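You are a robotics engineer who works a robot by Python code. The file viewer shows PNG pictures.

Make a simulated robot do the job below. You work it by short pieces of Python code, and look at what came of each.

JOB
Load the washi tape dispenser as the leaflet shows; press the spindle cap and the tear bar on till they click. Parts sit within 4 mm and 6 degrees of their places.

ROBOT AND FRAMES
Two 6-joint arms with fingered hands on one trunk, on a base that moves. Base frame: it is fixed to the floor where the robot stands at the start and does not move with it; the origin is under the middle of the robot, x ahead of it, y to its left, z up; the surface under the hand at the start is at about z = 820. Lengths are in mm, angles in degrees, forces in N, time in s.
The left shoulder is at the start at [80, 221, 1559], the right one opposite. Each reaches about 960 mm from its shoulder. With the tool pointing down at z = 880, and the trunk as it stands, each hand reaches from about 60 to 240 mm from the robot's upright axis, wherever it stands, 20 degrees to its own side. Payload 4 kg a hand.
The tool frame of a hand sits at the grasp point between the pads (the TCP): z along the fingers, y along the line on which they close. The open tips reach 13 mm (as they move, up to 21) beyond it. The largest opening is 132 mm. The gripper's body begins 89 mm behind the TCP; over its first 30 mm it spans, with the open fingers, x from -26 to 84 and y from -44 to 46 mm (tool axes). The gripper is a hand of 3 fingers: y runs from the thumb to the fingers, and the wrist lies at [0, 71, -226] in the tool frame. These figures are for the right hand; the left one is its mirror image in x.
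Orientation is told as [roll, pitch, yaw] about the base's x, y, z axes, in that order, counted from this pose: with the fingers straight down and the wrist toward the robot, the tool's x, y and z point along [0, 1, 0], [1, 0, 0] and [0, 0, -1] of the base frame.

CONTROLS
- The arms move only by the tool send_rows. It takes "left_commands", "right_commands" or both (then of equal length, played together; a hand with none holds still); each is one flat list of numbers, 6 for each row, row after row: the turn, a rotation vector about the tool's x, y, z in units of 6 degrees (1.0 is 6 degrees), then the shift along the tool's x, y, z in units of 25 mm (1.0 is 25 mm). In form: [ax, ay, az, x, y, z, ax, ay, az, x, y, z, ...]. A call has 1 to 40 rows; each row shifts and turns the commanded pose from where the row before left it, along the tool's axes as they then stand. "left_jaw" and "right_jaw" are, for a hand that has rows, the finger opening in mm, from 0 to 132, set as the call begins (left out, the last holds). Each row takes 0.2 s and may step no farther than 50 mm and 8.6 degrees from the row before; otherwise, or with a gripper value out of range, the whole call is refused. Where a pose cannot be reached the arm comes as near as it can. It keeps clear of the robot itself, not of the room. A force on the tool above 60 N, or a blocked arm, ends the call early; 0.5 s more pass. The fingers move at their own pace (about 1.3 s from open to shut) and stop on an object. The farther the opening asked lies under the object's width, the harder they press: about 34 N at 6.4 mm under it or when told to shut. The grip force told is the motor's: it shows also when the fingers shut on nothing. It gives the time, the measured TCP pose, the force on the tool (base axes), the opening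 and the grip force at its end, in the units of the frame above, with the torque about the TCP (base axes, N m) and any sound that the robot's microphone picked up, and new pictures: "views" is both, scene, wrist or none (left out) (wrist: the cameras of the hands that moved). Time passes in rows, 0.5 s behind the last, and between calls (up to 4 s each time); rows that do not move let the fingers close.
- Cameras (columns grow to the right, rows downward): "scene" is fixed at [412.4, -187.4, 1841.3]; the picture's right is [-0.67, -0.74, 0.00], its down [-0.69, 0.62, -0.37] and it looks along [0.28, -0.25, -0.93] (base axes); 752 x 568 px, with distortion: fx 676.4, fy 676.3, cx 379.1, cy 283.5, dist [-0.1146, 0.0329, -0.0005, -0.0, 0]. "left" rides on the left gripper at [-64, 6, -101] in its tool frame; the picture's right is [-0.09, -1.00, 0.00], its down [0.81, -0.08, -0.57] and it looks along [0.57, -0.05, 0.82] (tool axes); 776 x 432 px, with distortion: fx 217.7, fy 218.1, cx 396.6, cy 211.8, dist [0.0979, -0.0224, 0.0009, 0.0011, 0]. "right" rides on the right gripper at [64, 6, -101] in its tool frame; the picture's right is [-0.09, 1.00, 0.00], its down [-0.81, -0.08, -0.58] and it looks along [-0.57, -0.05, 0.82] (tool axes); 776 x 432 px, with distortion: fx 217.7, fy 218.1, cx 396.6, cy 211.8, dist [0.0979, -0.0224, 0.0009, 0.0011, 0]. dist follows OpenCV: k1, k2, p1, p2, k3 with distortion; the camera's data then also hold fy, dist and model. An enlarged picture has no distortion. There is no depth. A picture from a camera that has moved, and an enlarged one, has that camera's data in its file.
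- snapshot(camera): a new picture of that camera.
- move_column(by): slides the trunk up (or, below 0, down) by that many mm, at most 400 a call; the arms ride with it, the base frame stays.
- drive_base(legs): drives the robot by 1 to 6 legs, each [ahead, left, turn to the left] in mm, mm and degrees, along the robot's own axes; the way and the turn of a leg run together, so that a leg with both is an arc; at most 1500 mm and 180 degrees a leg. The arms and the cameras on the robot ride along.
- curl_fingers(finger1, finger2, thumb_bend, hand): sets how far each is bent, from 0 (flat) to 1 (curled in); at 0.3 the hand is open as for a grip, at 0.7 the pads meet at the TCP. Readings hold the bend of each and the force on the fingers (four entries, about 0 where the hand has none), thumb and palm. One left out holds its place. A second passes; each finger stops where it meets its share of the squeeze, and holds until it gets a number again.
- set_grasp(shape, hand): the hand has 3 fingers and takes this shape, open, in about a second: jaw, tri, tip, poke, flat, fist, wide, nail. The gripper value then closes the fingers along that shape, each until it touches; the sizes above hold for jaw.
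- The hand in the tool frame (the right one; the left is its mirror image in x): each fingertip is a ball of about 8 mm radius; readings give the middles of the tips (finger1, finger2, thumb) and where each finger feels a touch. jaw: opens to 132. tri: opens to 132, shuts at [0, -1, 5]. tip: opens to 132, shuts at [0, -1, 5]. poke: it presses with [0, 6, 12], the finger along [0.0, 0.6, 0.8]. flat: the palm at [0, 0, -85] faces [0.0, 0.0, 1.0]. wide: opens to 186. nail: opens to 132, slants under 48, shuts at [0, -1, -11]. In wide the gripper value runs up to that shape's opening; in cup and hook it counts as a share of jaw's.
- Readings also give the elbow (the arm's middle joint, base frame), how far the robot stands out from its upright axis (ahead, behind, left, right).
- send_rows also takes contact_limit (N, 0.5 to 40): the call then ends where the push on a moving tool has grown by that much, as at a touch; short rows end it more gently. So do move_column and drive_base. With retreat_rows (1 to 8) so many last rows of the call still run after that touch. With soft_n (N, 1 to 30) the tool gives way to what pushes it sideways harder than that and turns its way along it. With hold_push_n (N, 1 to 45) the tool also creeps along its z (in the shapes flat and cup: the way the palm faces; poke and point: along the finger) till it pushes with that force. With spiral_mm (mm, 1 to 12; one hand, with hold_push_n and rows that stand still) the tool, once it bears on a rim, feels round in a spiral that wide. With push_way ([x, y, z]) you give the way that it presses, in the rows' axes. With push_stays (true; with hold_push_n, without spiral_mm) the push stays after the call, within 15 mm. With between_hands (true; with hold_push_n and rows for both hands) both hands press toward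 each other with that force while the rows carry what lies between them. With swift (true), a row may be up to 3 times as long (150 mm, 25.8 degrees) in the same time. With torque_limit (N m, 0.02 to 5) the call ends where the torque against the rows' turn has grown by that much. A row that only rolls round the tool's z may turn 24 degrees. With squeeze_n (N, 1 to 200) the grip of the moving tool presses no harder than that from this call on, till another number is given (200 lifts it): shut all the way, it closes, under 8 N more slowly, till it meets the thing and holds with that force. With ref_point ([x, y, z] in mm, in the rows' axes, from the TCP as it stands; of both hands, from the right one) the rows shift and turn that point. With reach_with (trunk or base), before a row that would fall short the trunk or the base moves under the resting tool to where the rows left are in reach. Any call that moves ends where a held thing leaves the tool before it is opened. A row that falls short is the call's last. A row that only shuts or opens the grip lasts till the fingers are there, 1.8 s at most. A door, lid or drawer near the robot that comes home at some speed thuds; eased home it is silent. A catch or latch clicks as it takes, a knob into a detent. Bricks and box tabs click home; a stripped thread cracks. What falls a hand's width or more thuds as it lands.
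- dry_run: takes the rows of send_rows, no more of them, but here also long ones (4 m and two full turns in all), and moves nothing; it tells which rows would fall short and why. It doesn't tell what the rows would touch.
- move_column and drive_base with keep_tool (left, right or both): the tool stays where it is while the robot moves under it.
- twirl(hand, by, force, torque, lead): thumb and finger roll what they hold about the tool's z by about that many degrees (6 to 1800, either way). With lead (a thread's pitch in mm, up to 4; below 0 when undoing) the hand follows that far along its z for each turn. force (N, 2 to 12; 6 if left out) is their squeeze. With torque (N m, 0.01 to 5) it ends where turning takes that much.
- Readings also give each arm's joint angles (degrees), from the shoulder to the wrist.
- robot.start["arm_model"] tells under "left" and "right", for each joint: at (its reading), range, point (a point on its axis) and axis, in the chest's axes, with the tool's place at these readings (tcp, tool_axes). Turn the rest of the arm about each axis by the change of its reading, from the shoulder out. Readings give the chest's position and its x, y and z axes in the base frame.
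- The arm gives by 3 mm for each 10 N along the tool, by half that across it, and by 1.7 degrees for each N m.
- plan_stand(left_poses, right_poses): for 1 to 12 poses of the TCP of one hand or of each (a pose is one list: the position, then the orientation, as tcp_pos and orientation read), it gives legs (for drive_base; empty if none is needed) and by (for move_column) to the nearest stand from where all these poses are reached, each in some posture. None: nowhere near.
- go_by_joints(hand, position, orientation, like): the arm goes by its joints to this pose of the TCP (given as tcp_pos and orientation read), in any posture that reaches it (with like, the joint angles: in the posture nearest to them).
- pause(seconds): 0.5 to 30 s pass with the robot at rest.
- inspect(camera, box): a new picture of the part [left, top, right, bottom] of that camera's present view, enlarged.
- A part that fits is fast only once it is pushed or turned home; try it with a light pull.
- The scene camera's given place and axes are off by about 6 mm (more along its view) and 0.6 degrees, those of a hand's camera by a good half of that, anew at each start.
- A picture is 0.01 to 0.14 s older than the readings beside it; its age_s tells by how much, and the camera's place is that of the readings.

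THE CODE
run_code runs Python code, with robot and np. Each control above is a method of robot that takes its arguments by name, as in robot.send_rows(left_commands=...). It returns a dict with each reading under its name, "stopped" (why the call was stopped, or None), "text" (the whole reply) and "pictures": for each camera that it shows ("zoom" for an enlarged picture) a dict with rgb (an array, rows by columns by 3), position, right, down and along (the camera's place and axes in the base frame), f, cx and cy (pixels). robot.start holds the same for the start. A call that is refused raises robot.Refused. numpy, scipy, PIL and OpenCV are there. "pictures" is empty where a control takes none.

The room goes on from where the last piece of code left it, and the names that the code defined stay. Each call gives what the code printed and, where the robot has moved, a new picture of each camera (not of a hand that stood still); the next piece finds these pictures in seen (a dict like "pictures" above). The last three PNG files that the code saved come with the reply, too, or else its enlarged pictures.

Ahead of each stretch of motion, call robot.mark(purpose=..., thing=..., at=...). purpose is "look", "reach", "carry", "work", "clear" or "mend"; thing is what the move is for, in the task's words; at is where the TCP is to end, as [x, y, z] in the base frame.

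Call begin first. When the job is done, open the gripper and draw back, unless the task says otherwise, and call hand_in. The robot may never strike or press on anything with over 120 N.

Request:
begin()

```text
The code runs in /workdir/runs/start0.
time: 0.0
left_tcp_pos: [561.3, -93.6, 987.0]
left_orientation: [0.1, 0.1, 0.0]
left_force: [0.2, -0.3, 0.3]
left_torque: [0.02, -0.05, 0.01]
left_width: 131.9
left_gripper_force: 0.0
left_shape: jaw
left_bend: [0.3, 0.3, 0.3]
left_finger forces: [0.1, 0.1, 0.1, 0.0, 0.0, 0.1]
left_fingertips: [[-12.5, 74.4, 5.2], [11.7, 73.9, 5.4], [-0.2, -74.9, 4.0]]
left_joint angles: [-29.7, 52.2, 0.0, 19.2, 19.4, -106.4, 29.2]
left_elbow: [358.4, 63.3, 1358.8]
right_tcp_pos: [215.5, -624.7, 941.9]
right_orientation: [0.2, 0.1, 0.0]
right_force: [-0.3, -0.1, 0.3]
right_torque: [-0.03, -0.02, -0.02]
right_width: 132.0
right_gripper_force: 0.1
right_shape: jaw
right_bend: [0.3, 0.3, 0.3]
right_finger forces: [0.0, 0.1, 0.0, 0.1, 0.1, 0.0]
right_fingertips: [[11.7, 74.1, 4.8], [-11.6, 73.7, 4.4], [0.4, -74.6, 4.2]]
right_joint angles: [63.2, 10.7, 0.0, 80.8, -37.1, -108.1, -69.8]
right_elbow: [129.3, -317.7, 1194.4]
trunk travel left (down, up): [-811.0, 29.0]
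robot x, y, heading: [0.9, -1.3, 0.1]
stands out: [697.0, 290.0, 316.0, 675.0]
chest position: [3.0, -2.4, 1558.3]
chest axes: [[1.0, 0.0, -0.0024], [0.0, 1.0, 0.0018], [0.0024, -0.0018, 1.0]]
at 0 s; pictures: scene, right, left
```

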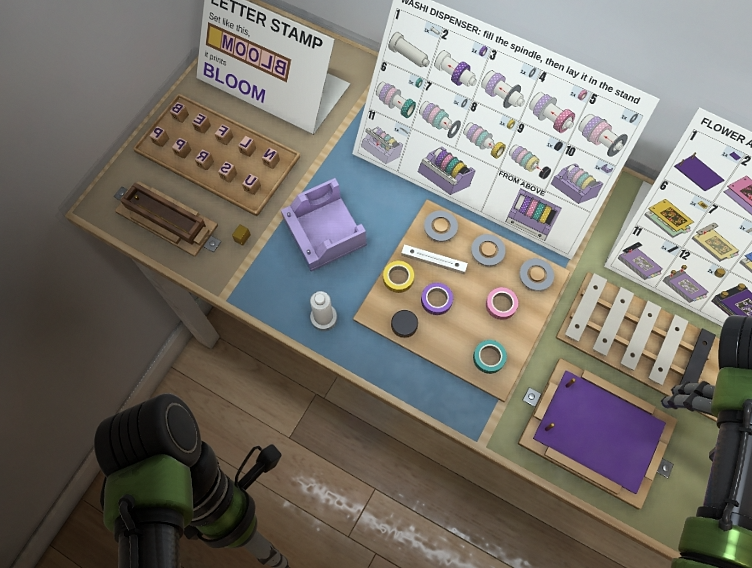

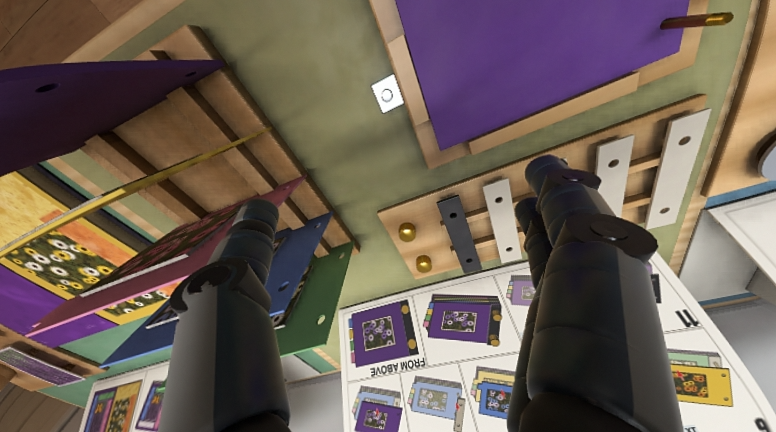

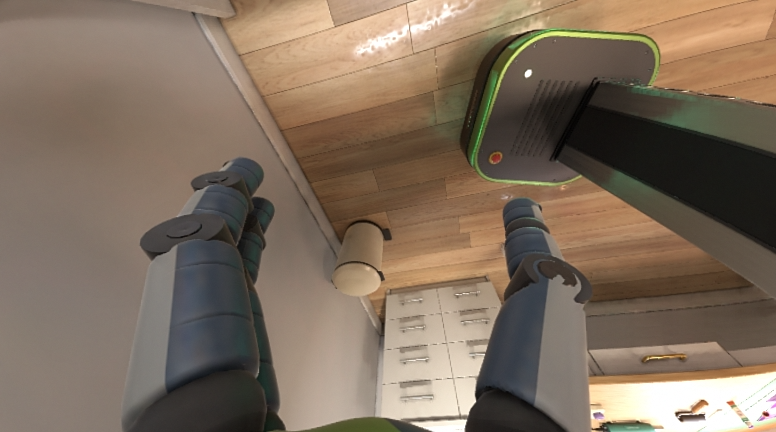

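```python
print(robot.start.keys())
print(robot.start["arm_model"])
from PIL import Image
def z(cam, box, name):
    r = robot.inspect(camera=cam, box=box)
    p = r["pictures"]["zoom"]
    Image.fromarray(p["rgb"]).save(name)
    print({k:(v if k!='rgb' else v.shape) for k,v in p.items()})
    return p
p1=z("scene",[350,0,670,260],"leaf.png")
p2=z("scene",[340,190,580,410],"tray.png")
p3=z("scene",[260,160,400,340],"stand.png")
```

```text
dict_keys(['stopped', 'text', 'time', 'left_tcp_pos', 'left_orientation', 'left_force', 'left_torque', 'left_width', 'left_gripper_force', 'left_shape', 'left_bend', 'left_finger forces', 'left_fingertips', 'left_joint angles', 'left_elbow', 'right_tcp_pos', 'right_orientation', 'right_force', 'right_torque', 'right_width', 'right_gripper_force', 'right_shape', 'right_bend', 'right_finger forces', 'right_fingertips', 'right_joint angles', 'right_elbow', 'trunk travel left (down, up)', 'robot x, y, heading', 'stands out', 'chest position', 'chest axes', 'pictures', 'arm_model'])
{'left': {'at': [-29.67, 52.16, 0.0, 19.16, 19.37, -106.42, 29.24], 'range': [[-107.0, 107.0], [-66.0, 124.0], [0.0, 0.0], [2.0, 147.0], [-164.0, 164.0], [-115.0, 115.0], [-172.0, 172.0]], 'point': [[76.1, 223.9, 103.5], [76.3, 223.7, -0.1], [153.7, 179.6, -68.8], [354.3, 65.2, -199.2], [434.0, 19.8, -270.0], [625.6, -89.4, -343.8], [580.8, -89.5, -397.6]], 'axis': [[-0.0024, 0.0018, 1.0], [-0.495, -0.8689, 0.0004], [0.0, 0.0, 0.0], [-0.495, -0.8689, 0.0004], [-0.8239, 0.4695, 0.3175], [-0.3755, -0.8717, 0.3148], [0.6401, 0.0018, 0.7683]], 'slides': [False, False, False, False, False, False, False], 'tcp': [555.7, -89.9, -569.6], 'tool_axes': [[0.0001, 1.0, -0.0024], [1.0, -0.0001, 0.0035], [0.0035, -0.0024, -1.0]]}, 'right': {'at': [63.2, 10.75, 0.0, 80.85, -37.07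, -108.06, -69.79], 'range': [[-107.0, 107.0], [-66.0, 124.0], [0.0, 0.0], [2.0, 147.0], [-164.0, 164.0], [-115.0, 115.0], [-172.0, 172.0]], 'point': [[76.1, -217.8, 104.3], [76.3, -218.0, 0.7], [86.0, -236.9, -109.7], [125.5, -314.3, -360.3], [175.4, -413.0, -394.9], [280.2, -620.5, -387.8], [235.4, -620.6, -441.6]], 'axis': [[0.0024, -0.0018, -1.0], [-0.8926, -0.4509, -0.0013], [0.0, 0.0, 0.0], [-0.8926, -0.4509, -0.0013], [0.4507, -0.8922, 0.0305], [-0.7212, -0.3437, 0.6014], [-0.6399, -0.002, -0.7684]], 'slides': [False, False, False, False, False, False, False], 'tcp': [210.3, -621.0, -613.7], 'tool_axes': [[0.0001, 1.0, -0.0026], [1.0, -0.0001, 0.0037], [0.0037, -0.0026, -1.0]]}}
{'position': array([ 412.4, -187.4, 1841.3]), 'right': array([-0.6695, -0.7428,  0.    ]), 'down': array([-0.6895,  0.6214, -0.372 ]), 'along': array([ 0.2764, -0.2491, -0.9282]), 'f': 1412.9, 'cx': 90.6, 'cy': 616.2, 'age_s': 0.044, 'rgb': (567, 752, 3)}
{'position': array([ 412.4, -187.4, 1841.3]), 'right': array([-0.6695, -0.7428,  0.    ]), 'down': array([-0.6895,  0.6214, -0.372 ]), 'along': array([ 0.2764, -0.2491, -0.9282]), 'f': 1720.2, 'cx': 166.7, 'cy': 240.6, 'age_s': 0.044, 'rgb': (567, 752, 3)}
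{'position': array([ 412.4, -187.4, 1841.3]), 'right': array([-0.6695, -0.7428,  0.    ]), 'down': array([-0.6895,  0.6214, -0.372 ]), 'along': array([ 0.2764, -0.2491, -0.9282]), 'f': 2117.4, 'cx': 530.8, 'cy': 389.3, 'age_s': 0.044, 'rgb': (567, 752, 3)}
at 0 s; pictures: leaf.png, tray.png, stand.png
```

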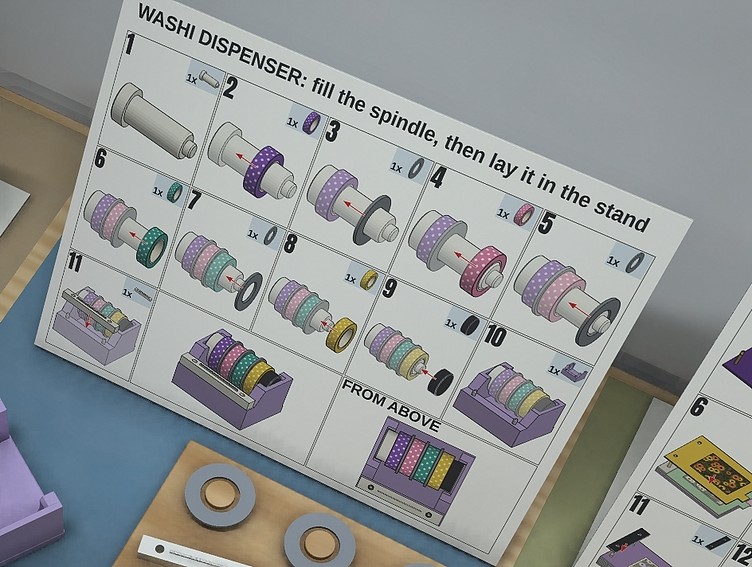

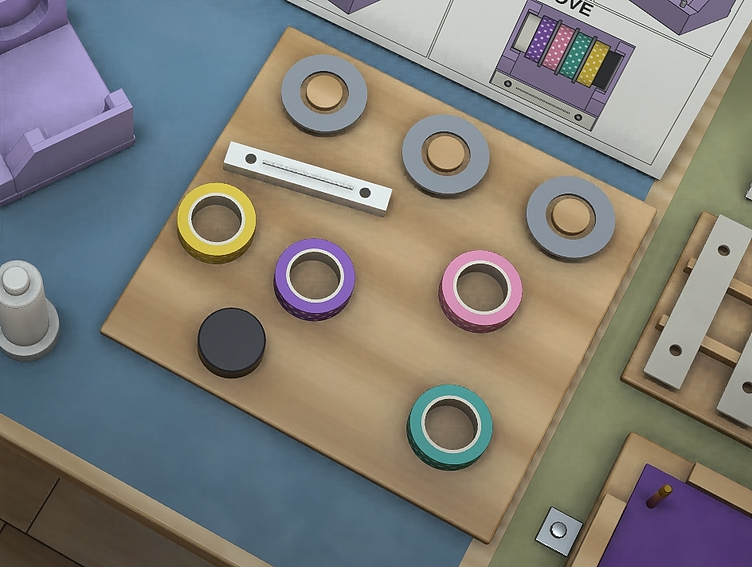

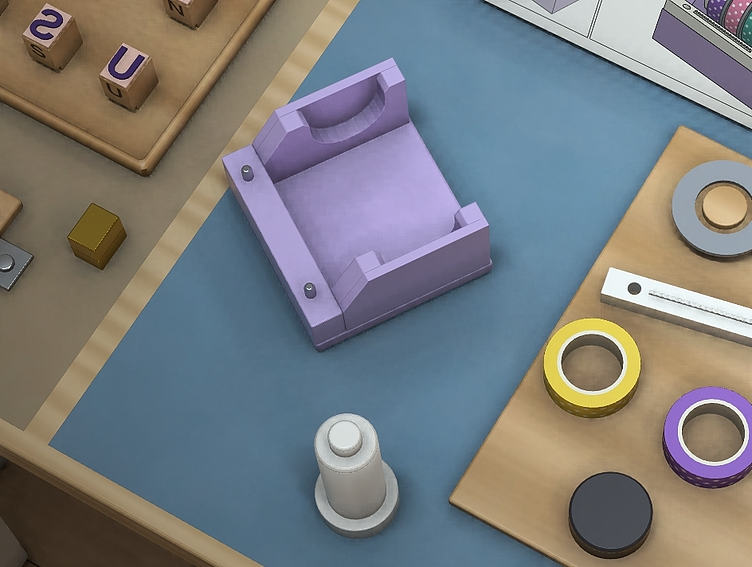

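```python
p4=z("scene",[480,165,600,255],"a.png")
p5=z("scene",[400,125,500,205],"b.png")
p6=z("scene",[352,95,432,175],"c.png")
```

```text
{'position': array([ 412.4, -187.4, 1841.3]), 'right': array([-0.6695, -0.7428,  0.    ]), 'down': array([-0.6895,  0.6214, -0.372 ]), 'along': array([ 0.2764, -0.2491, -0.9282]), 'f': 4129.1, 'cx': -617.9, 'cy': 738.1, 'age_s': 0.044, 'rgb': (567, 752, 3)}
{'position': array([ 412.4, -187.4, 1841.3]), 'right': array([-0.6695, -0.7428,  0.    ]), 'down': array([-0.6895,  0.6214, -0.372 ]), 'along': array([ 0.2764, -0.2491, -0.9282]), 'f': 4710.8, 'cx': -122.1, 'cy': 1114.6, 'age_s': 0.044, 'rgb': (567, 752, 3)}
{'position': array([ 412.4, -187.4, 1841.3]), 'right': array([-0.6695, -0.7428,  0.    ]), 'down': array([-0.6895,  0.6214, -0.372 ]), 'along': array([ 0.2764, -0.2491, -0.9282]), 'f': 4710.8, 'cx': 285.3, 'cy': 1324.9, 'age_s': 0.044, 'rgb': (567, 752, 3)}
at 0 s; pictures: a.png, b.png, c.png
```

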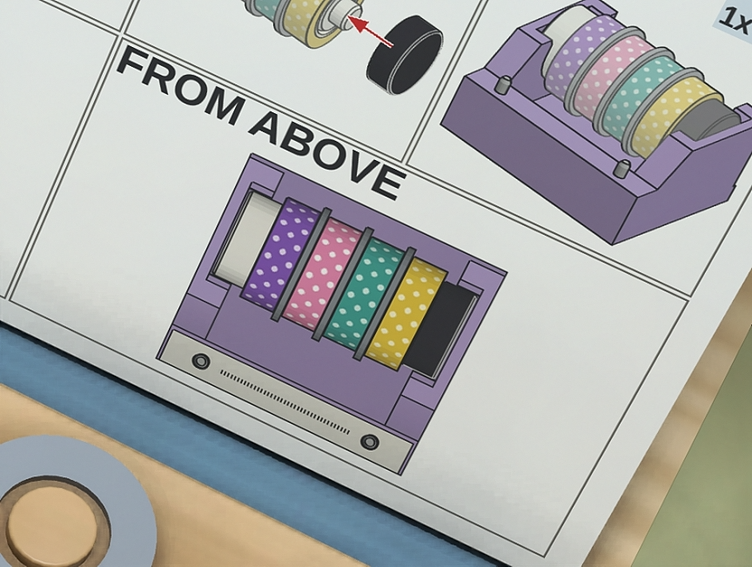

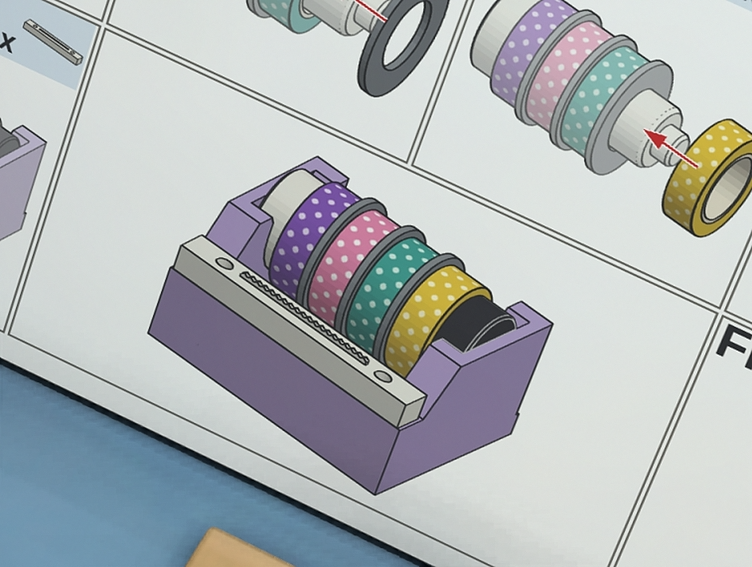

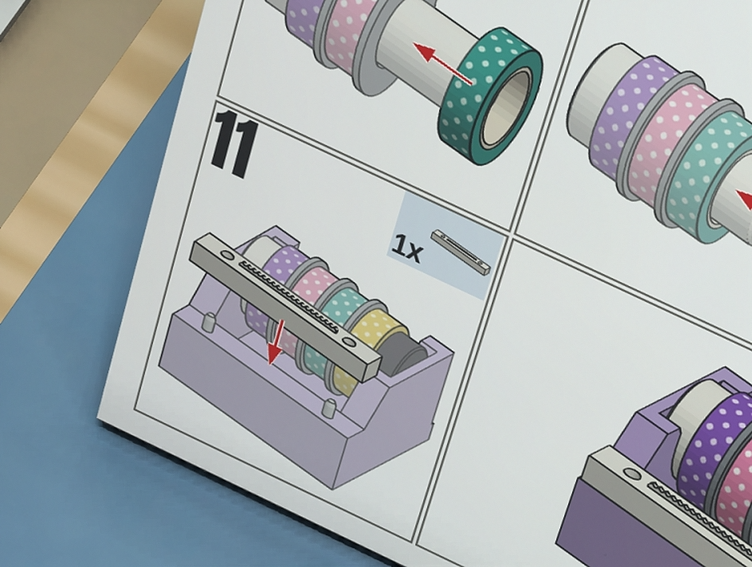

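```python
p7=z("scene",[495,130,615,220],"a.png")
p8=z("scene",[380,20,500,110],"b.png")
p9=z("scene",[375,215,495,305],"c.png")
```

```text
{'position': array([ 412.4, -187.4, 1841.3]), 'right': array([-0.6695, -0.7428,  0.    ]), 'down': array([-0.6895,  0.6214, -0.372 ]), 'along': array([ 0.2764, -0.2491, -0.9282]), 'f': 4097.8, 'cx': -705.4, 'cy': 950.5, 'age_s': 0.044, 'rgb': (567, 752, 3)}
{'position': array([ 412.4, -187.4, 1841.3]), 'right': array([-0.6695, -0.7428,  0.    ]), 'down': array([-0.6895,  0.6214, -0.372 ]), 'along': array([ 0.2764, -0.2491, -0.9282]), 'f': 4073.2, 'cx': 1.4, 'cy': 1619.6, 'age_s': 0.044, 'rgb': (567, 752, 3)}
{'position': array([ 412.4, -187.4, 1841.3]), 'right': array([-0.6695, -0.7428,  0.    ]), 'down': array([-0.6895,  0.6214, -0.372 ]), 'along': array([ 0.2764, -0.2491, -0.9282]), 'f': 4220.0, 'cx': 25.5, 'cy': 430.8, 'age_s': 0.044, 'rgb': (567, 752, 3)}
at 0 s; pictures: a.png, b.png, c.png
```

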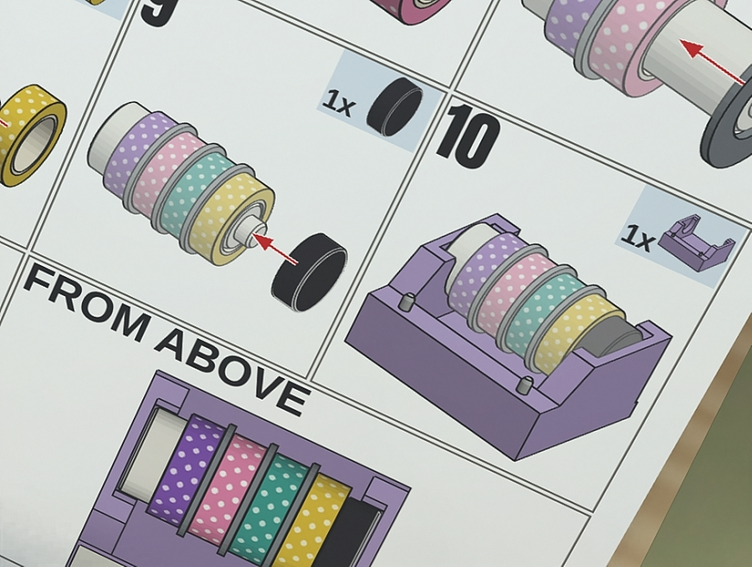

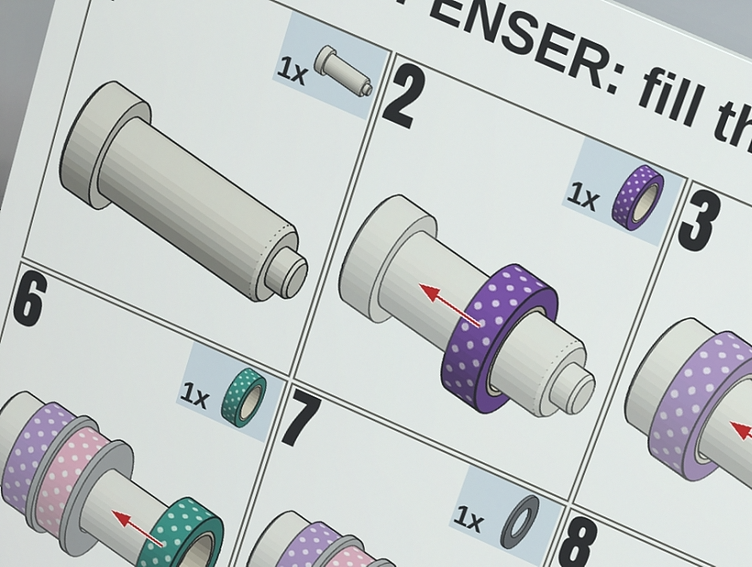

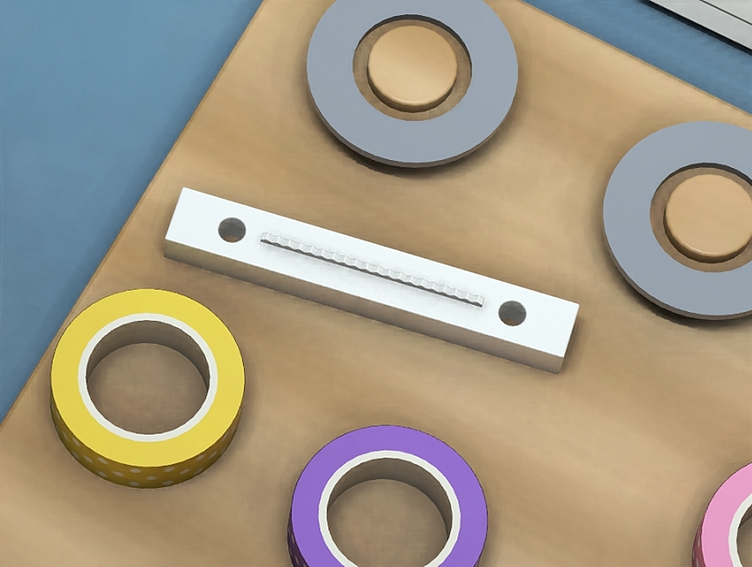

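```python
import cv2
def ray(p,u,v):
    if 'dist' in p and p['dist'] is not None:
        K=np.array([[p['f'],0,p['cx']],[0,p.get('fy',p['f']),p['cy']],[0,0,1]])
        xy=cv2.undistortPointsIter(np.array([[[u,v]]],float),K,np.array(p['dist'],float),None,None,(3,100,1e-9))[0,0]
    else:
        xy=np.array([(u-p['cx'])/p['f'],(v-p['cy'])/p['f']])
    d=xy[0]*np.array(p['right'])+xy[1]*np.array(p['down'])+np.array(p['along'])
    return np.array(p['position'],float),d/np.linalg.norm(d)
def onz(p,u,v,zz):
    o,d=ray(p,u,v); return o+d*(zz-o[2])/d[2]
def proj(p,X):
    X=np.atleast_2d(X)-np.array(p['position'])
    c=np.stack([X@np.array(p['right']),X@np.array(p['down']),X@np.array(p['along'])],1)
    if 'dist' in p and p['dist'] is not None:
        K=np.array([[p['f'],0,p['cx']],[0,p.get('fy',p['f']),p['cy']],[0,0,1]])
        return cv2.projectPoints(c,np.zeros(3),np.zeros(3),K,np.array(p['dist'],float))[0][:,0]
    return np.stack([p['cx']+p['f']*c[:,0]/c[:,2],p['cy']+p['f']*c[:,1]/c[:,2]],1)
np.set_printoptions(precision=1,suppress=True)
S0=robot.start['pictures']['scene']
print({k:v for k,v in S0.items() if k!='rgb'})
for n,(u,v,zz) in dict(yellow=(216,219,840),purple=(315,275,840),pink=(481,287,840),teal=(450,423,840),cap=(231,339,840),s1=(324,93,835),s2=(446,154,835),s3=(571,215,835),barL=(251,158,835),barR=(365,193,835),t1=(290,27,826),t2=(656,208,826),t3=(489,541,826),t4=(101,329,826)).items():
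    print(n,onz(p2,u,v,zz))
for n,(u,v,zz) in dict(spb=(357,497,820),sp_top=(344,437,920),pin1=(246,170,855),pin2=(309,287,855),c1=(320,351,820),c2=(492,270,820),e1=(0,420,820),e2=(260,567,820)).items():
    print(n,onz(p3,u,v,zz))
for n,(u,v,zz) in dict(l1=(354,154,820),l2=(569,259,820),tc=(67,215,820),te=(640,532,820),tb=(620,175,820)).items():
    print(n,onz(S0,u,v,zz))
pa=z("scene",[280,260,380,350],"a.png")
pb=z("scene",[270,170,390,275],"b.png")
pc=z("scene",[380,265,480,350],"c.png")
```

```text
{'position': array([ 412.4, -187.4, 1841.3]), 'right': array([-0.7, -0.7,  0. ]), 'down': array([-0.7,  0.6, -0.4]), 'along': array([ 0.3, -0.2, -0.9]), 'f': 676.4, 'cx': 379.1, 'cy': 283.5, 'fy': 676.3, 'dist': array([-0.1,  0. , -0. , -0. ,  0. ]), 'model': 'radial', 'age_s': 0.044}
yellow [ 700.7 -489.   840. ]
purple [ 631.7 -509.2  840. ]
pink [ 557.  -580.2  840. ]
teal [ 508.7 -503.6  840. ]
cap [ 635.9 -441.9  840. ]
s1 [ 720.4 -603.2  835. ]
s2 [ 636.4 -631.1  835. ]
s3 [ 553.4 -659.6  835. ]
barL [ 718.3 -536.   835. ]
barR [ 651.7 -573.2  835. ]
t1 [ 773.9 -624.3  826. ]
t2 [ 521.6 -707.8  826. ]
t3 [ 443.6 -473.4  826. ]
t4 [ 698.1 -389.7  826. ]
spb [ 731.9 -356.2  820. ]
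sp_top [ 727.1 -354.2  920. ]
pin1 [ 897.8 -424.1  855. ]
pin2 [ 824.  -405.5  855. ]
c1 [ 806.4 -394.   820. ]
c2 [ 781.1 -491.9  820. ]
e1 [ 887.4 -246.3  820. ]
e2 [ 736.2 -295.9  820. ]
l1 [ 929.7 -593.8  820. ]
l2 [ 537.3 -725.9  820. ]
tc [1175.6 -143.8  820. ]
te [ 171.5 -482.6  820. ]
tb [ 584.6 -916.9  820. ]
{'position': array([ 412.4, -187.4, 1841.3]), 'right': array([-0.7, -0.7,  0. ]), 'down': array([-0.7,  0.6, -0.4]), 'along': array([ 0.3, -0.2, -0.9]), 'f': 4250.9, 'cx': 685.5, 'cy': 147.7, 'age_s': 0.044, 'rgb': (567, 752, 3)}
{'position': array([ 412.4, -187.4, 1841.3]), 'right': array([-0.7, -0.7,  0. ]), 'down': array([-0.7,  0.6, -0.4]), 'along': array([ 0.3, -0.2, -0.9]), 'f': 3628.3, 'cx': 640.9, 'cy': 612.5, 'age_s': 0.044, 'rgb': (567, 752, 3)}
{'position': array([ 412.4, -187.4, 1841.3]), 'right': array([-0.7, -0.7,  0. ]), 'down': array([-0.7,  0.6, -0.4]), 'along': array([ 0.3, -0.2, -0.9]), 'f': 4493.6, 'cx': 36.3, 'cy': 123.2, 'age_s': 0.044, 'rgb': (567, 752, 3)}
at 0 s; pictures: a.png, b.png, c.png
```

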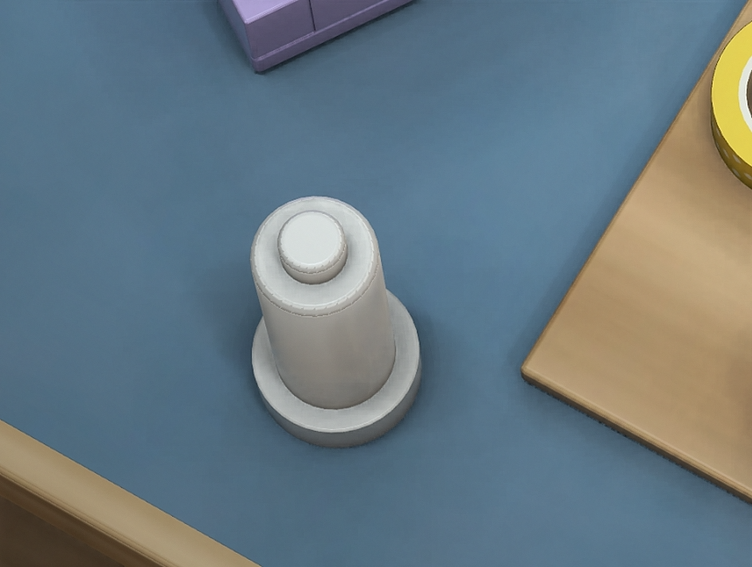

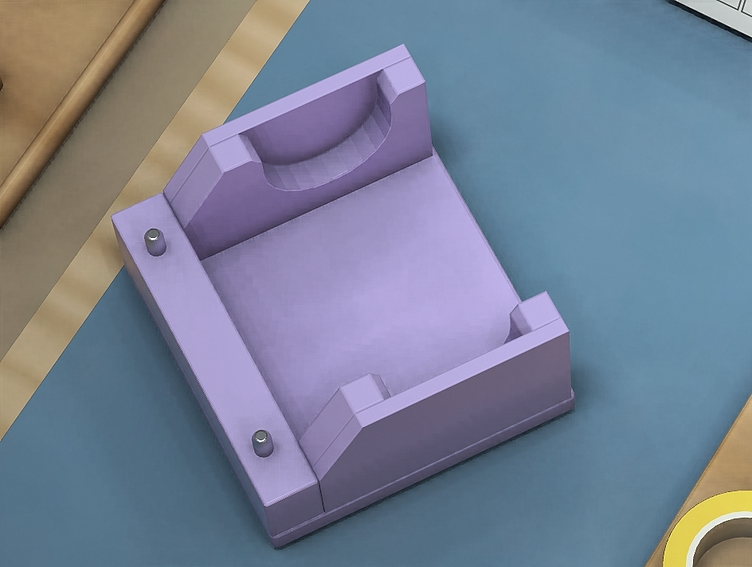

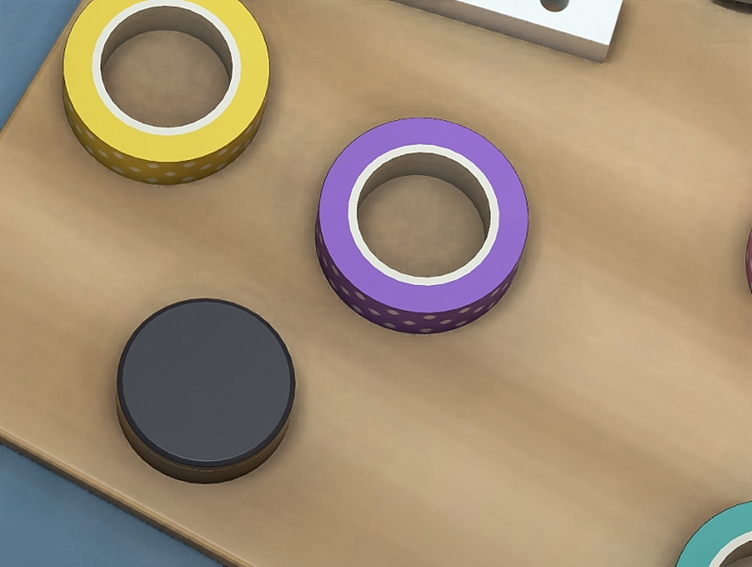

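```python
from scipy.spatial.transform import Rotation as Rot
from scipy.optimize import least_squares
from scipy.ndimage import map_coordinates, gaussian_filter
np.set_printoptions(precision=2,suppress=True,linewidth=160)
R0=np.array([[0,1,0],[1,0,0],[0,0,-1.]]).T
def ori2R(o): return Rot.from_euler('xyz',o,degrees=True).as_matrix()@R0
def R2ori(R): return Rot.from_matrix(R@R0.T).as_euler('xyz',degrees=True)
AM=robot.start['arm_model']
def fk(h,q,pts=False):
    m=AM[h]; R=np.eye(3); t=np.zeros(3); P=[]
    for i in range(7):
        a=np.array(m['axis'][i]); p=np.array(m['point'][i]); P.append(R@p+t)
        if np.linalg.norm(a)<0.5: continue
        Ri=Rot.from_rotvec(a/np.linalg.norm(a)*np.radians(q[i]-m['at'][i])).as_matrix()
        t=R@(p-Ri@p)+t; R=R@Ri
    T=R@np.array(m['tcp'])+t; RT=R@np.array(m['tool_axes']).T
    return (T,RT,np.array(P)) if pts else (T,RT)
def ik(h,pos,R,stand,q0):
    x,y,hd,zc=stand
    Rb=Rot.from_euler('z',hd,degrees=True).as_matrix()
    pl=Rb.T@(np.array(pos)-[x,y,zc]); Rl=Rb.T@R
    idx=[0,1,3,4,5,6]; rg=np.array(AM[h]['range'])[idx]
    def f(v):
        q=np.zeros(7); q[idx]=v; T,RT=fk(h,q)
        return np.r_[T-pl,200*Rot.from_matrix(RT@Rl.T).as_rotvec()]
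    s=least_squares(f,np.clip(np.array(q0,float)[idx],rg[:,0]+1,rg[:,1]-1),bounds=(rg[:,0],rg[:,1]),xtol=1e-5,ftol=1e-5,max_nfev=60)
    q=np.zeros(7); q[idx]=s.x
    return q,np.linalg.norm(s.fun)
L0=robot.start['pictures']['left']; Rr0=robot.start['pictures']['right']
print(onz(S0,350,505,0),onz(S0,480,550,0),onz(L0,370,45,0),onz(L0,470,5,0))
print('base outline',[onz(L0,u,v,200) for u,v in [(500,45),(470,170),(560,185),(655,45)]])
print('leg',onz(S0,205,343,0),'wall',onz(S0,130,392,0),onz(S0,20,555,0))

def circ3(c,r,n=None,N=120,a0=0,a1=360):
    t=np.radians(np.linspace(a0,a1,N,endpoint=(a1-a0<360)))
    if n is None: e1,e2=np.array([1.,0,0]),np.array([0,1.,0])
    else:
        n=np.array(n,float)/np.linalg.norm(n); e1=np.cross(n,[0,0,1.]) if abs(n[2])<0.9 else np.cross([0,1.,0],n); e1/=np.linalg.norm(e1); e2=np.cross(n,e1)
    return np.array(c)+r*(np.outer(np.cos(t),e1)+np.outer(np.sin(t),e2))
def edges(p,c,r,w=5,a0=0,a1=360,N=120,n=None,sig=0.8,thr=2):
    im=gaussian_filter(p['rgb'].astype(float),(sig,sig,0))
    U=proj(p,circ3(c,r,n,N,a0,a1)); U2=proj(p,circ3(c,r,n,N,a0+0.5,a1+0.5))
    T=U2-U; T/=np.linalg.norm(T,axis=1)[:,None]; Nn=np.stack([T[:,1],-T[:,0]],1)
    s=np.arange(-w,w+.01,0.25); out=[]
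    H,W=im.shape[:2]
    for u,nn in zip(U,Nn):
        P=u+np.outer(s,nn)
        if P.min()<1 or P[:,0].max()>W-2 or P[:,1].max()>H-2: continue
        v=np.stack([map_coordinates(im[...,k],[P[:,1],P[:,0]],order=1) for k in range(3)],1)
        g=np.linalg.norm(np.gradient(v,0.25,axis=0),axis=1); g=np.convolve(g,np.ones(5)/5,'same'); i=g.argmax()
        if g[i]>thr and 2<i<len(s)-3: out.append(P[i])
    return np.array(out)
def fitz(p,c,r,w=5,a0=0,a1=360,fixr=False,it=2):
    c=np.array(c,float)
    for k in range(it):
        E=edges(p,c,r,w if k==0 else min(w,3),a0,a1)
        X=np.array([onz(p,u,v,c[2]) for u,v in E])[:,:2]
        if fixr:
            s=least_squares(lambda v:np.linalg.norm(X-v[:2],axis=1)-r,c[:2],loss='cauchy',f_scale=0.15); c[:2]=s.x
        else:
            s=least_squares(lambda v:np.linalg.norm(X-v[:2],axis=1)-v[2],[c[0],c[1],r],loss='cauchy',f_scale=0.15); c[:2]=s.x[:2]; r=s.x[2]
    return c,r,len(E),np.median(np.abs(s.fun)),E
def fitpts(p,pts,zz):
    X=np.array([onz(p,u,v,zz) for u,v in pts])[:,:2]
    m=X.mean(0); s=least_squares(lambda v:np.linalg.norm(X-v[:2],axis=1)-v[2],[m[0],m[1],np.linalg.norm(X-m,axis=1).mean()])
    return np.array([s.x[0],s.x[1],zz]),s.x[2]
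def draw(p,curves,name,pts=(),sc=1):
    im=p['rgb'].copy()
    if sc!=1: im=cv2.resize(im,None,fx=sc,fy=sc,interpolation=cv2.INTER_CUBIC)
    for C in curves:
        for u in proj(p,C):
            if np.all(np.abs(u)<5000): cv2.circle(im,(int(round((u[0]+.5)*sc-.5)),int(round((u[1]+.5)*sc-.5))),1 if len(np.atleast_2d(C))>4 else 3,(255,0,0),-1)
    for u in pts: cv2.circle(im,(int(round((u[0]+.5)*sc-.5)),int(round((u[1]+.5)*sc-.5))),1,(0,255,0),-1)
    Image.fromarray(im).save(name)
def zz(cam,box): return robot.inspect(camera=cam,box=[int(round(b)) for b in box])['pictures']['zoom']
# spindle
for nm,pts,h in [('flange top',[(252,355),(421,355),(338,432),(275,405),(400,407)],834),('flange bot',[(338,447),(275,421),(405,418),(300,439),(380,437)],820),('shaft foot',[(280,378),(338,408),(393,368),(305,401),(370,399)],834),('shaft top',[(251,255),(383,255),(315,196),(317,316)],905),('stub top',[(281,237),(342,237),(312,211),(312,266)],915)]:
    print(nm,fitpts(pa,pts,h))
for nm,pts,h in [('purple top',[(319,213),(528,213),(420,117),(425,312)],841),('purple bot',[(425,333),(345,296),(500,300),(380,324),(470,322)],826),('purple in',[(357,214),(491,214),(423,152),(426,277)],841),('cap top',[(117,382),(295,382),(205,298),(207,467)],841),('cap bot',[(207,483),(140,455),(270,457)],826)]:
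    print(nm,fitpts(pc,pts,h))
```

```text
[ 546.86 -205.87    0.  ] [ 236.43 -379.02    0.  ] [ 667.45 -166.29    0.  ] [ 317.21 -301.99    0.  ]
base outline [array([ 242.8 , -196.47,  200.  ]), array([208.61, 218.05, 200.  ]), array([-198.98,  259.23,  200.  ]), array([-220.69, -222.46,  200.  ])]
leg [1157.55 -189.51    0.  ] wall [1184.71   56.87    0.  ] [1021.29  538.41    0.  ]
flange top (array([ 729.8 , -356.24,  834.  ]), np.float64(21.1830913845423))
flange bot (array([ 731.23, -356.88,  820.  ]), np.float64(22.088373428981136))
shaft foot (array([ 730.46, -356.04,  834.  ]), np.float64(15.397132995125665))
shaft top (array([ 728.88, -356.09,  905.  ]), np.float64(15.277591180943618))
stub top (array([ 729.63, -356.08,  915.  ]), np.float64(6.9758604169867295))
purple top (array([ 631.37, -508.76,  841.  ]), np.float64(24.826191634989677))
purple bot (array([ 630.12, -508.6 ,  826.  ]), np.float64(23.803264586612986))
purple in (array([ 631.2 , -508.76,  841.  ]), np.float64(15.914465107781412))
cap top (array([ 635.11, -441.66,  841.  ]), np.float64(20.86009163244215))
cap bot (array([ 635.61, -442.56,  826.  ]), np.float64(21.050407981744392))
at 0 s; pictures: none, as the robot has not moved
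```

```python
def zoom_at(cam,pic,X,half=47):
    u=proj(pic,X)[0]; H,W=pic['rgb'].shape[:2]
    hx=half*W/H; 
    b=[u[0]-hx,u[1]-half,u[0]+hx,u[1]+half]
    b=[max(0,b[0]),max(0,b[1]),min(W,b[2]),min(H,b[3])]
    return zz(cam,b)
SC={}; SZ={}
init=dict(yellow=((700.7,-489,841),25,16),purple=((631.3,-508.8,841),25,16),pink=((557,-580.2,841),25,16),teal=((508.7,-503.6,841),25,16),s1=((720.4,-603.2,835),27.5,16),s2=((636.4,-631.1,835),27.5,16),s3=((553.4,-659.6,835),27.5,16))
for n,(c,ro,ri) in init.items():
    p=zoom_at('scene',S0,np.array(c)); SZ[n]=p
    a=fitz(p,c,ro,w=9,a0=-130,a1=50); a=fitz(p,a[0],a[1],w=3)
    b=fitz(p,a[0],ri,w=4)
    print(n,a[:4],b[:4]); SC[n]=a[0]
    if n in('s2',): draw(p,[circ3(a[0],a[1],N=40),circ3(b[0],b[1],N=40)],'a.png')
im=cv2.resize(pa['rgb'][170:470,200:480],None,fx=3,fy=3,interpolation=cv2.INTER_CUBIC); Image.fromarray(im).save('b.png')
im=cv2.resize(pb['rgb'][20:560,90:600],None,fx=2,fy=2,interpolation=cv2.INTER_CUBIC); Image.fromarray(im).save('c.png')
```

```text
yellow (array([ 700.41, -489.09,  841.  ]), np.float64(24.710997464011406), 120, np.float64(0.02877811666943053)) (array([ 700.44, -489.12,  841.  ]), np.float64(15.912802170651593), 120, np.float64(0.02401159091237126))
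purple (array([ 631.32, -508.53,  841.  ]), np.float64(24.67059856913124), 120, np.float64(0.027287568425863995)) (array([ 631.37, -508.61,  841.  ]), np.float64(15.906959573731482), 120, np.float64(0.02168788476684469))
pink (array([ 556.33, -580.1 ,  841.  ]), np.float64(24.679309308495164), 120, np.float64(0.0398652897801135)) (array([ 556.36, -580.16,  841.  ]), np.float64(15.888590756046908), 120, np.float64(0.022846794736667952))
teal (array([ 507.66, -503.3 ,  841.  ]), np.float64(24.777597091370907), 120, np.float64(0.0652593963784156)) (array([ 507.67, -503.23,  841.  ]), np.float64(15.916631364883914), 120, np.float64(0.019276997675391705))
s1 (array([ 720.81, -603.63,  835.  ]), np.float64(28.01751064536312), 120, np.float64(0.04612103446510751)) (array([ 720.81, -603.62,  835.  ]), np.float64(15.865867845590817), 120, np.float64(0.03626952845540288))
s2 (array([ 636.82, -631.16,  835.  ]), np.float64(28.026930813503245), 120, np.float64(0.042550027337831864)) (array([ 636.81, -631.16,  835.  ]), np.float64(15.8756546240196), 120, np.float64(0.036176970796944374))
s3 (array([ 553.01, -658.74,  835.  ]), np.float64(28.00487235540639), 120, np.float64(0.03494694819288924)) (array([ 553.02, -658.75,  835.  ]), np.float64(15.859005141856107), 120, np.float64(0.03627423246277406))
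at 0 s; pictures: a.png, b.png, c.png
```

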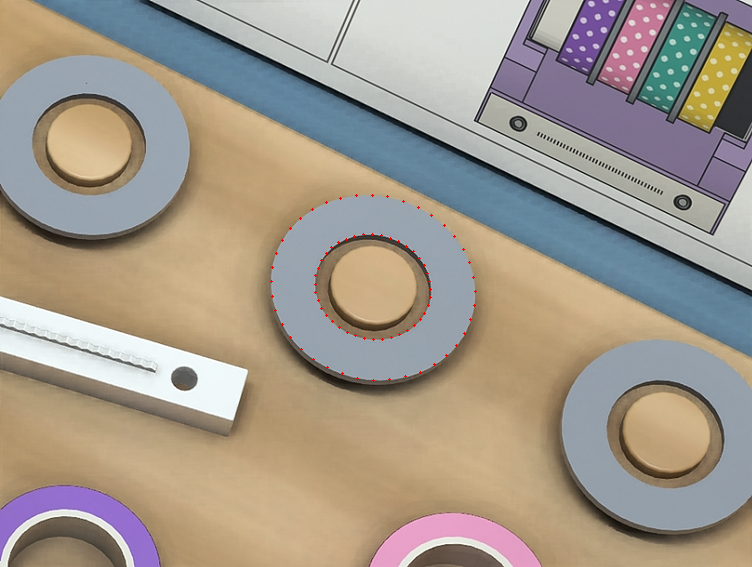

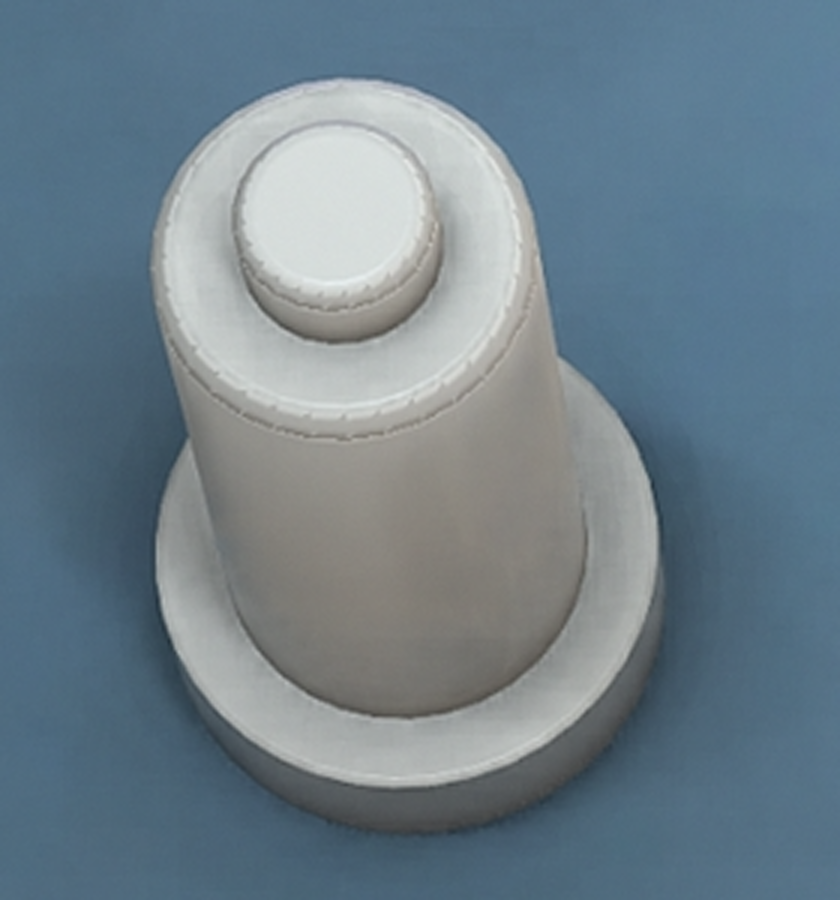

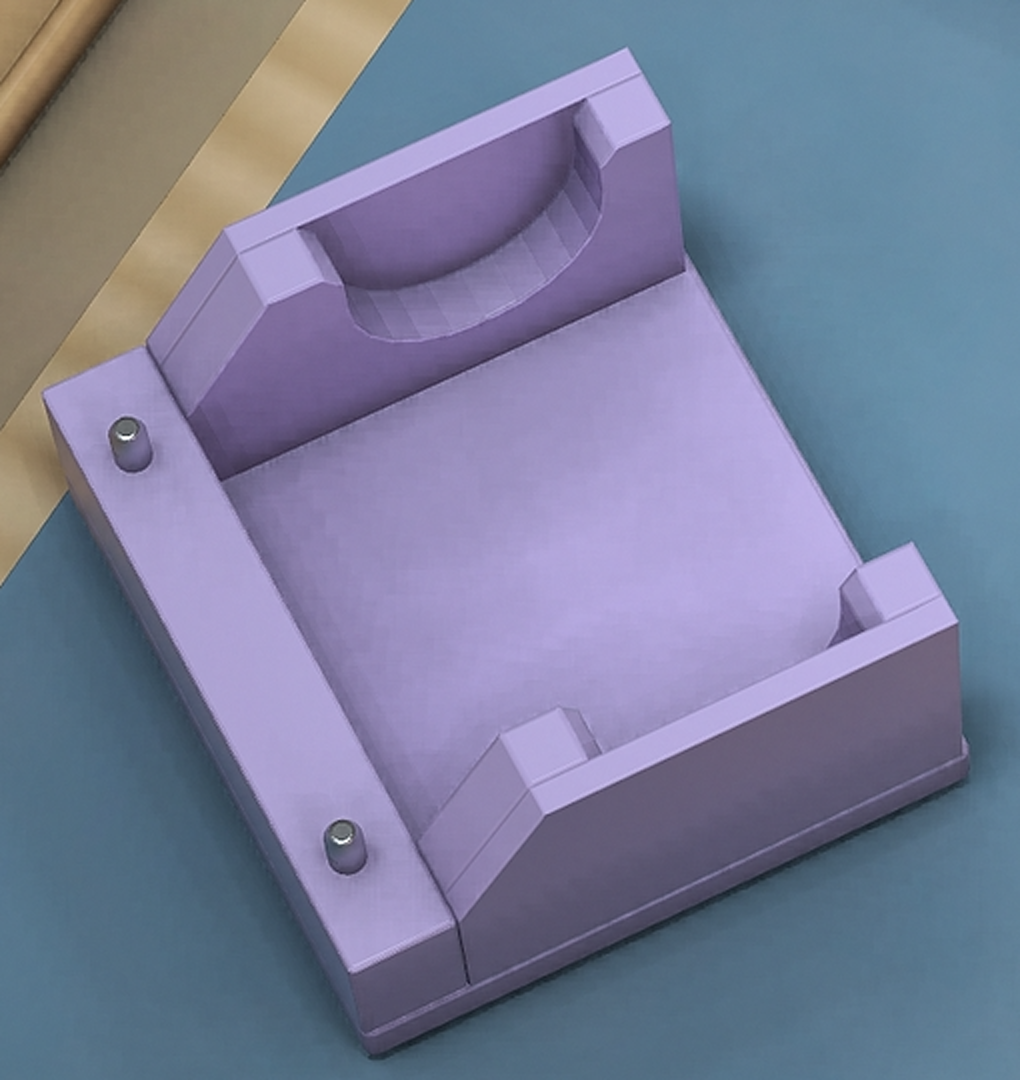

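```python
def c2(x,y): return (90+(x+.5)/2-.5,20+(y+.5)/2-.5)
names=['x','y','th','L','Li','Lw','bB','bF','H','f0','f1','Hf','t','pa','pb','ph','w']
v0=[840,-460,166,54,40,49,-33,33,55,50,68,32,5,38,59,10,24]
def stand_pts(v):
    d=dict(zip(names,v)); g=lambda k:d[k]
    L,Li,Lw,bB,bF,H,f0,f1,Hf,t,pa_,pb_,ph,w=[d[k] for k in names[3:]]
    return [((L,bB,H),(958,622)),((L,bF,H),(545,815)),((-L,bB,H),(628,48)),((-L,bF,H),(224,230)),
    ((-Li,bB,H),(670,123)),((-Li,bF,H),(268,305)),((Li,bB,H),(913,542)),((Li,bF,H),(499,735)),
    ((-Lw,bB,H),(643,73)),((Lw,bB,H),(943,596)),((-Lw,bF,H),(238,254)),((Lw,bF,H),(530,788)),
    ((-L,f1,Hf),(44,391)),((L,f1,Hf),(352,972)),((L,f0,Hf),(456,920)),((-L,f0,Hf),(146,345)),
    ((L,f1,0),(372,1058)),((L,f1,t),(366,1036)),((-Li,bB,t),(685,268)),((L,bB,t),(961,757)),((L,f0,t),(468,985)),
    ((-pa_,pb_,Hf+ph),(126,428)),((pa_,pb_,Hf+ph),(342,831)),((-pa_,pb_,Hf),(132,456)),((pa_,pb_,Hf),(347,857)),
    ((-Lw,w,H),(298,228)),((-Lw,-w,H),(587,99))]
def st2w(v,P,z0=820):
    th=np.radians(v[2]); a=np.array([np.cos(th),np.sin(th),0]); b=np.array([np.sin(th),-np.cos(th),0])
    P=np.atleast_2d(P); return np.array([v[0],v[1],z0])+np.outer(P[:,0],a)+np.outer(P[:,1],b)+np.outer(P[:,2],[0,0,1.])
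def res(v):
    S=stand_pts(v); return (proj(pb,st2w(v,[s[0] for s in S]))-np.array([c2(*s[1]) for s in S])).ravel()
s=least_squares(res,v0); STV=s.x; print(dict(zip(names,np.round(s.x,2))),np.abs(s.fun).max())
# slot outline on inner face of far cheek
th=np.radians(STV[2]); a_=np.array([np.cos(th),np.sin(th),0]); b_=np.array([np.sin(th),-np.cos(th),0])
for uv in [(329,281),(346,287),(352,320),(372,338),(415,341),(455,334),(500,312),(548,283),(573,258),(595,228),(603,195),(603,168),(615,150)]:
    o,d=ray(pb,*c2(*uv)); P0=st2w(STV,(-STV[4],0,0))[0]; X=o+d*((P0-o)@a_)/(d@a_); print(np.round([(X-P0)@b_,X[2]-820],1),end=' ')
print()
# spindle
def c3(x,y): return (200+(x+.5)/3-.5,170+(y+.5)/3-.5)
sets=dict(fb=[(410,831),(320,815),(250,770),(500,818),(580,770),(640,690),(663,620)],
 ft=[(405,787),(300,764),(220,705),(165,615),(157,550),(175,470),(500,770),(590,705),(645,615),(659,530),(635,440),(580,372)],
 sf=[(405,717),(320,698),(255,645),(490,700),(555,645),(585,560)],
 sc=[(345,438),(260,420),(195,372),(430,420),(495,372)],
 stp=[(340,420),(260,402),(190,340),(165,260),(430,398),(495,340),(521,260)],
 sb=[(343,343),(290,330),(255,295),(400,328),(432,290)],
 sc2=[(338,310),(285,295),(245,255),(395,293),(430,255),(234,215),(440,215)],
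 top=[(335,285),(280,268),(250,205),(390,268),(423,205),(335,126)])
def ress(v):
    x,y,rf,hf,rs,h1,rt,h2,rb,h3,rb2,h4=v; out=[]
    for k,(r,h) in dict(fb=(rf,0),ft=(rf,hf),sf=(rs,hf),sc=(rs,h1),stp=(rt,h2),sb=(rb,h2),sc2=(rb,h3),top=(rb2,h4)).items():
        for uv in sets[k]:
            X=onz(pa,*c3(*uv),820+h); out.append(np.hypot(X[0]-x,X[1]-y)-r)
    return out
s=least_squares(ress,[730,-356,21,14,15,84,14,86,8,93,7,95]); SPV=s.x; print('spindle x,y,rf,hf,rs,h1,rt,h2,rb,h3,rb2,h4',s.x,np.abs(s.fun).max())
# bar
def vert(p,top,bot,zb):
    B=onz(p,*bot,zb); o,d=ray(p,*top); t=((B-o)[:2]@d[:2])/(d[:2]@d[:2]); return o+d*t,B
print('bar',vert(p9,(562,358),(559,373),826),vert(p9,(165,240),(166,256),826))
for uv in [(184,187),(165,240),(579,304),(562,358),(232,229),(512,313)]: print(onz(p9,*uv,836))
print('tray',vert(pa,(522,371),(523,378),820))
```

```text
{'x': np.float64(843.1), 'y': np.float64(-471.94), 'th': np.float64(165.61), 'L': np.float64(54.98), 'Li': np.float64(40.43), 'Lw': np.float64(50.21), 'bB': np.float64(-33.79), 'bF': np.float64(34.22), 'H': np.float64(54.83), 'f0': np.float64(50.47), 'f1': np.float64(67.77), 'Hf': np.float64(33.03), 't': np.float64(8.9), 'pa': np.float64(37.99), 'pb': np.float64(60.33), 'ph': np.float64(9.49), 'w': np.float64(24.34)} 1.7133662431287462
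[23.9 53.8] [21.5 49.9] [21.6 39.6] [19.  31.7] [12.3 25. ] [ 5.7 21.7] [-2.1 22.1] [-10.6  24.3] [-15.2  28.3] [-19.5  34.3] [-21.5  42.9] [-22.   50.7] [-24.3  54.3] 
spindle x,y,rf,hf,rs,h1,rt,h2,rb,h3,rb2,h4 [ 730.45 -356.25   20.89   12.18   15.01   81.24   14.02   82.97    7.78   90.59    6.66   93.01] 0.4401251032985414
bar (array([ 634.04, -573.83,  835.79]), array([ 633.7 , -574.03,  826.  ])) (array([ 727.23, -520.22,  836.08]), array([ 726.81, -520.61,  826.  ]))
[ 735.14 -534.32  836.  ]
[ 727.26 -520.25  836.  ]
[ 641.85 -587.75  836.  ]
[ 633.99 -573.75  836.  ]
[ 717.84 -535.41  836.  ]
[ 651.69 -573.04  836.  ]
tray (array([ 697.43, -388.78,  825.5 ]), array([ 697.39, -388.83,  820.  ]))
at 0 s; pictures: none, as the robot has not moved
```

```python
def Rdown(psi): return ori2R([0,0,psi])
def Rside(az,dip=0):   # right hand, camera on top
    a=np.radians(az); d=np.radians(dip)
    zt=np.array([np.cos(a)*np.cos(d),np.sin(a)*np.cos(d),-np.sin(d)]); yt=np.array([np.sin(a),-np.cos(a),0]); return np.stack([np.cross(yt,zt),yt,zt],1)
LP=[('purple',(631,-508,848),130),('pink',(556,-580,848),100),('teal',(508,-503,848),90),('yellow',(700,-489,848),60),('s1',(721,-604,848),130),('s2',(637,-631,848),130),('s3',(553,-659,848),100),('cap',(635,-442,848),70),('sp',(730,-356,950),70),('spl',(730,-356,855),70),('bar',(684,-554,845),60),('barp',(858,-413,872),76)]
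RP=[('pre',(730-130*np.cos(np.radians(-25)),-356-130*np.sin(np.radians(-25)),885),Rside(-25)),('gr',(730,-356,876),Rside(-25)),('up',(730,-356,950),Rside(-25)),('ab',(843,-472,950),Rdown(76)),('pl',(843,-472,875),Rdown(76))]
def marg(h,q):
    rg=np.array(AM[h]['range']); m=np.minimum(q-rg[:,0],rg[:,1]-q); m[2]=999; return m.min()
def sols(h,pos,R,stand):
    out=[]
    for q0 in ([0,30,0,60,0,-40,0],[0,30,0,60,0,40,0],[0,30,0,60,90,40,-90],[0,30,0,60,-90,40,90],[0,30,0,60,90,-40,-90],[0,30,0,60,-90,-40,90],[0,30,0,60,0,-40,150],[0,30,0,60,0,-40,-150]):
        q,e=ik(h,pos,R,stand,q0)
        if e<1 and not any(np.abs(q-o).max()<3 for o in out): out.append(q)
    return out
for stand in [(530,0,-72,1350)]:
    print(stand)
    for n,p_,psi in LP: print('L',n,[np.round(q).astype(int).tolist() for q in sols('left',p_,Rdown(psi),stand)])
    for n,p_,R in RP: print('R',n,[np.round(q).astype(int).tolist() for q in sols('right',p_,R,stand)])
```

```text
(530, 0, -72, 1350)
L purple [[-40, 17, 0, 91, -35, -87, -123], [-40, 17, 0, 91, 145, 87, 57]]
L pink [[-42, 28, 0, 74, 158, 69, 36], [-42, 28, 0, 74, -22, -69, -144]]
L teal [[-49, 20, 0, 87, 160, 72, 31], [-49, 20, 0, 87, -20, -72, -149]]
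L yellow [[-22, 8, 0, 103, 17, -75, 155]]
L s1 [[-27, 28, 0, 74, -30, -76, -130], [-27, 28, 0, 74, 150, 76, 50]]
L s2 [[-35, 37, 0, 60, -34, -75, -120], [-35, 37, 0, 60, 146, 75, 60]]
L s3 [[-39, 43, 0, 48, 157, 58, 38], [-39, 43, 0, 48, -23, -58, -142]]
L cap []
L sp [[-20, -5, 0, 137, 11, -94, 167]]
L spl [[-20, -12, 0, 126, 12, -76, 163]]
L bar [[-23, 18, 0, 89, 16, -71, 155]]
L barp [[0, 0, 0, 117, 20, -82, 152], [0, 0, 0, 117, -160, 82, -28]]
R pre [[4, -35, 0, 108, 90, -91, -17], [4, -35, 0, 108, -90, 91, 163]]
R gr [[-21, -20, 0, 97, 96, -66, -13], [-21, -20, 0, 97, -84, 66, 167]]
R up [[-21, -22, 0, 112, 90, -66, 0]]
R ab [[-45, 36, 0, 79, -39, -101, -115], [-45, 36, 0, 79, 141, 101, 65]]
R pl [[-45, 33, 0, 71, -39, -92, -109], [-45, 33, 0, 71, 141, 92, 71]]
at 0 s; pictures: none, as the robot has not moved
```

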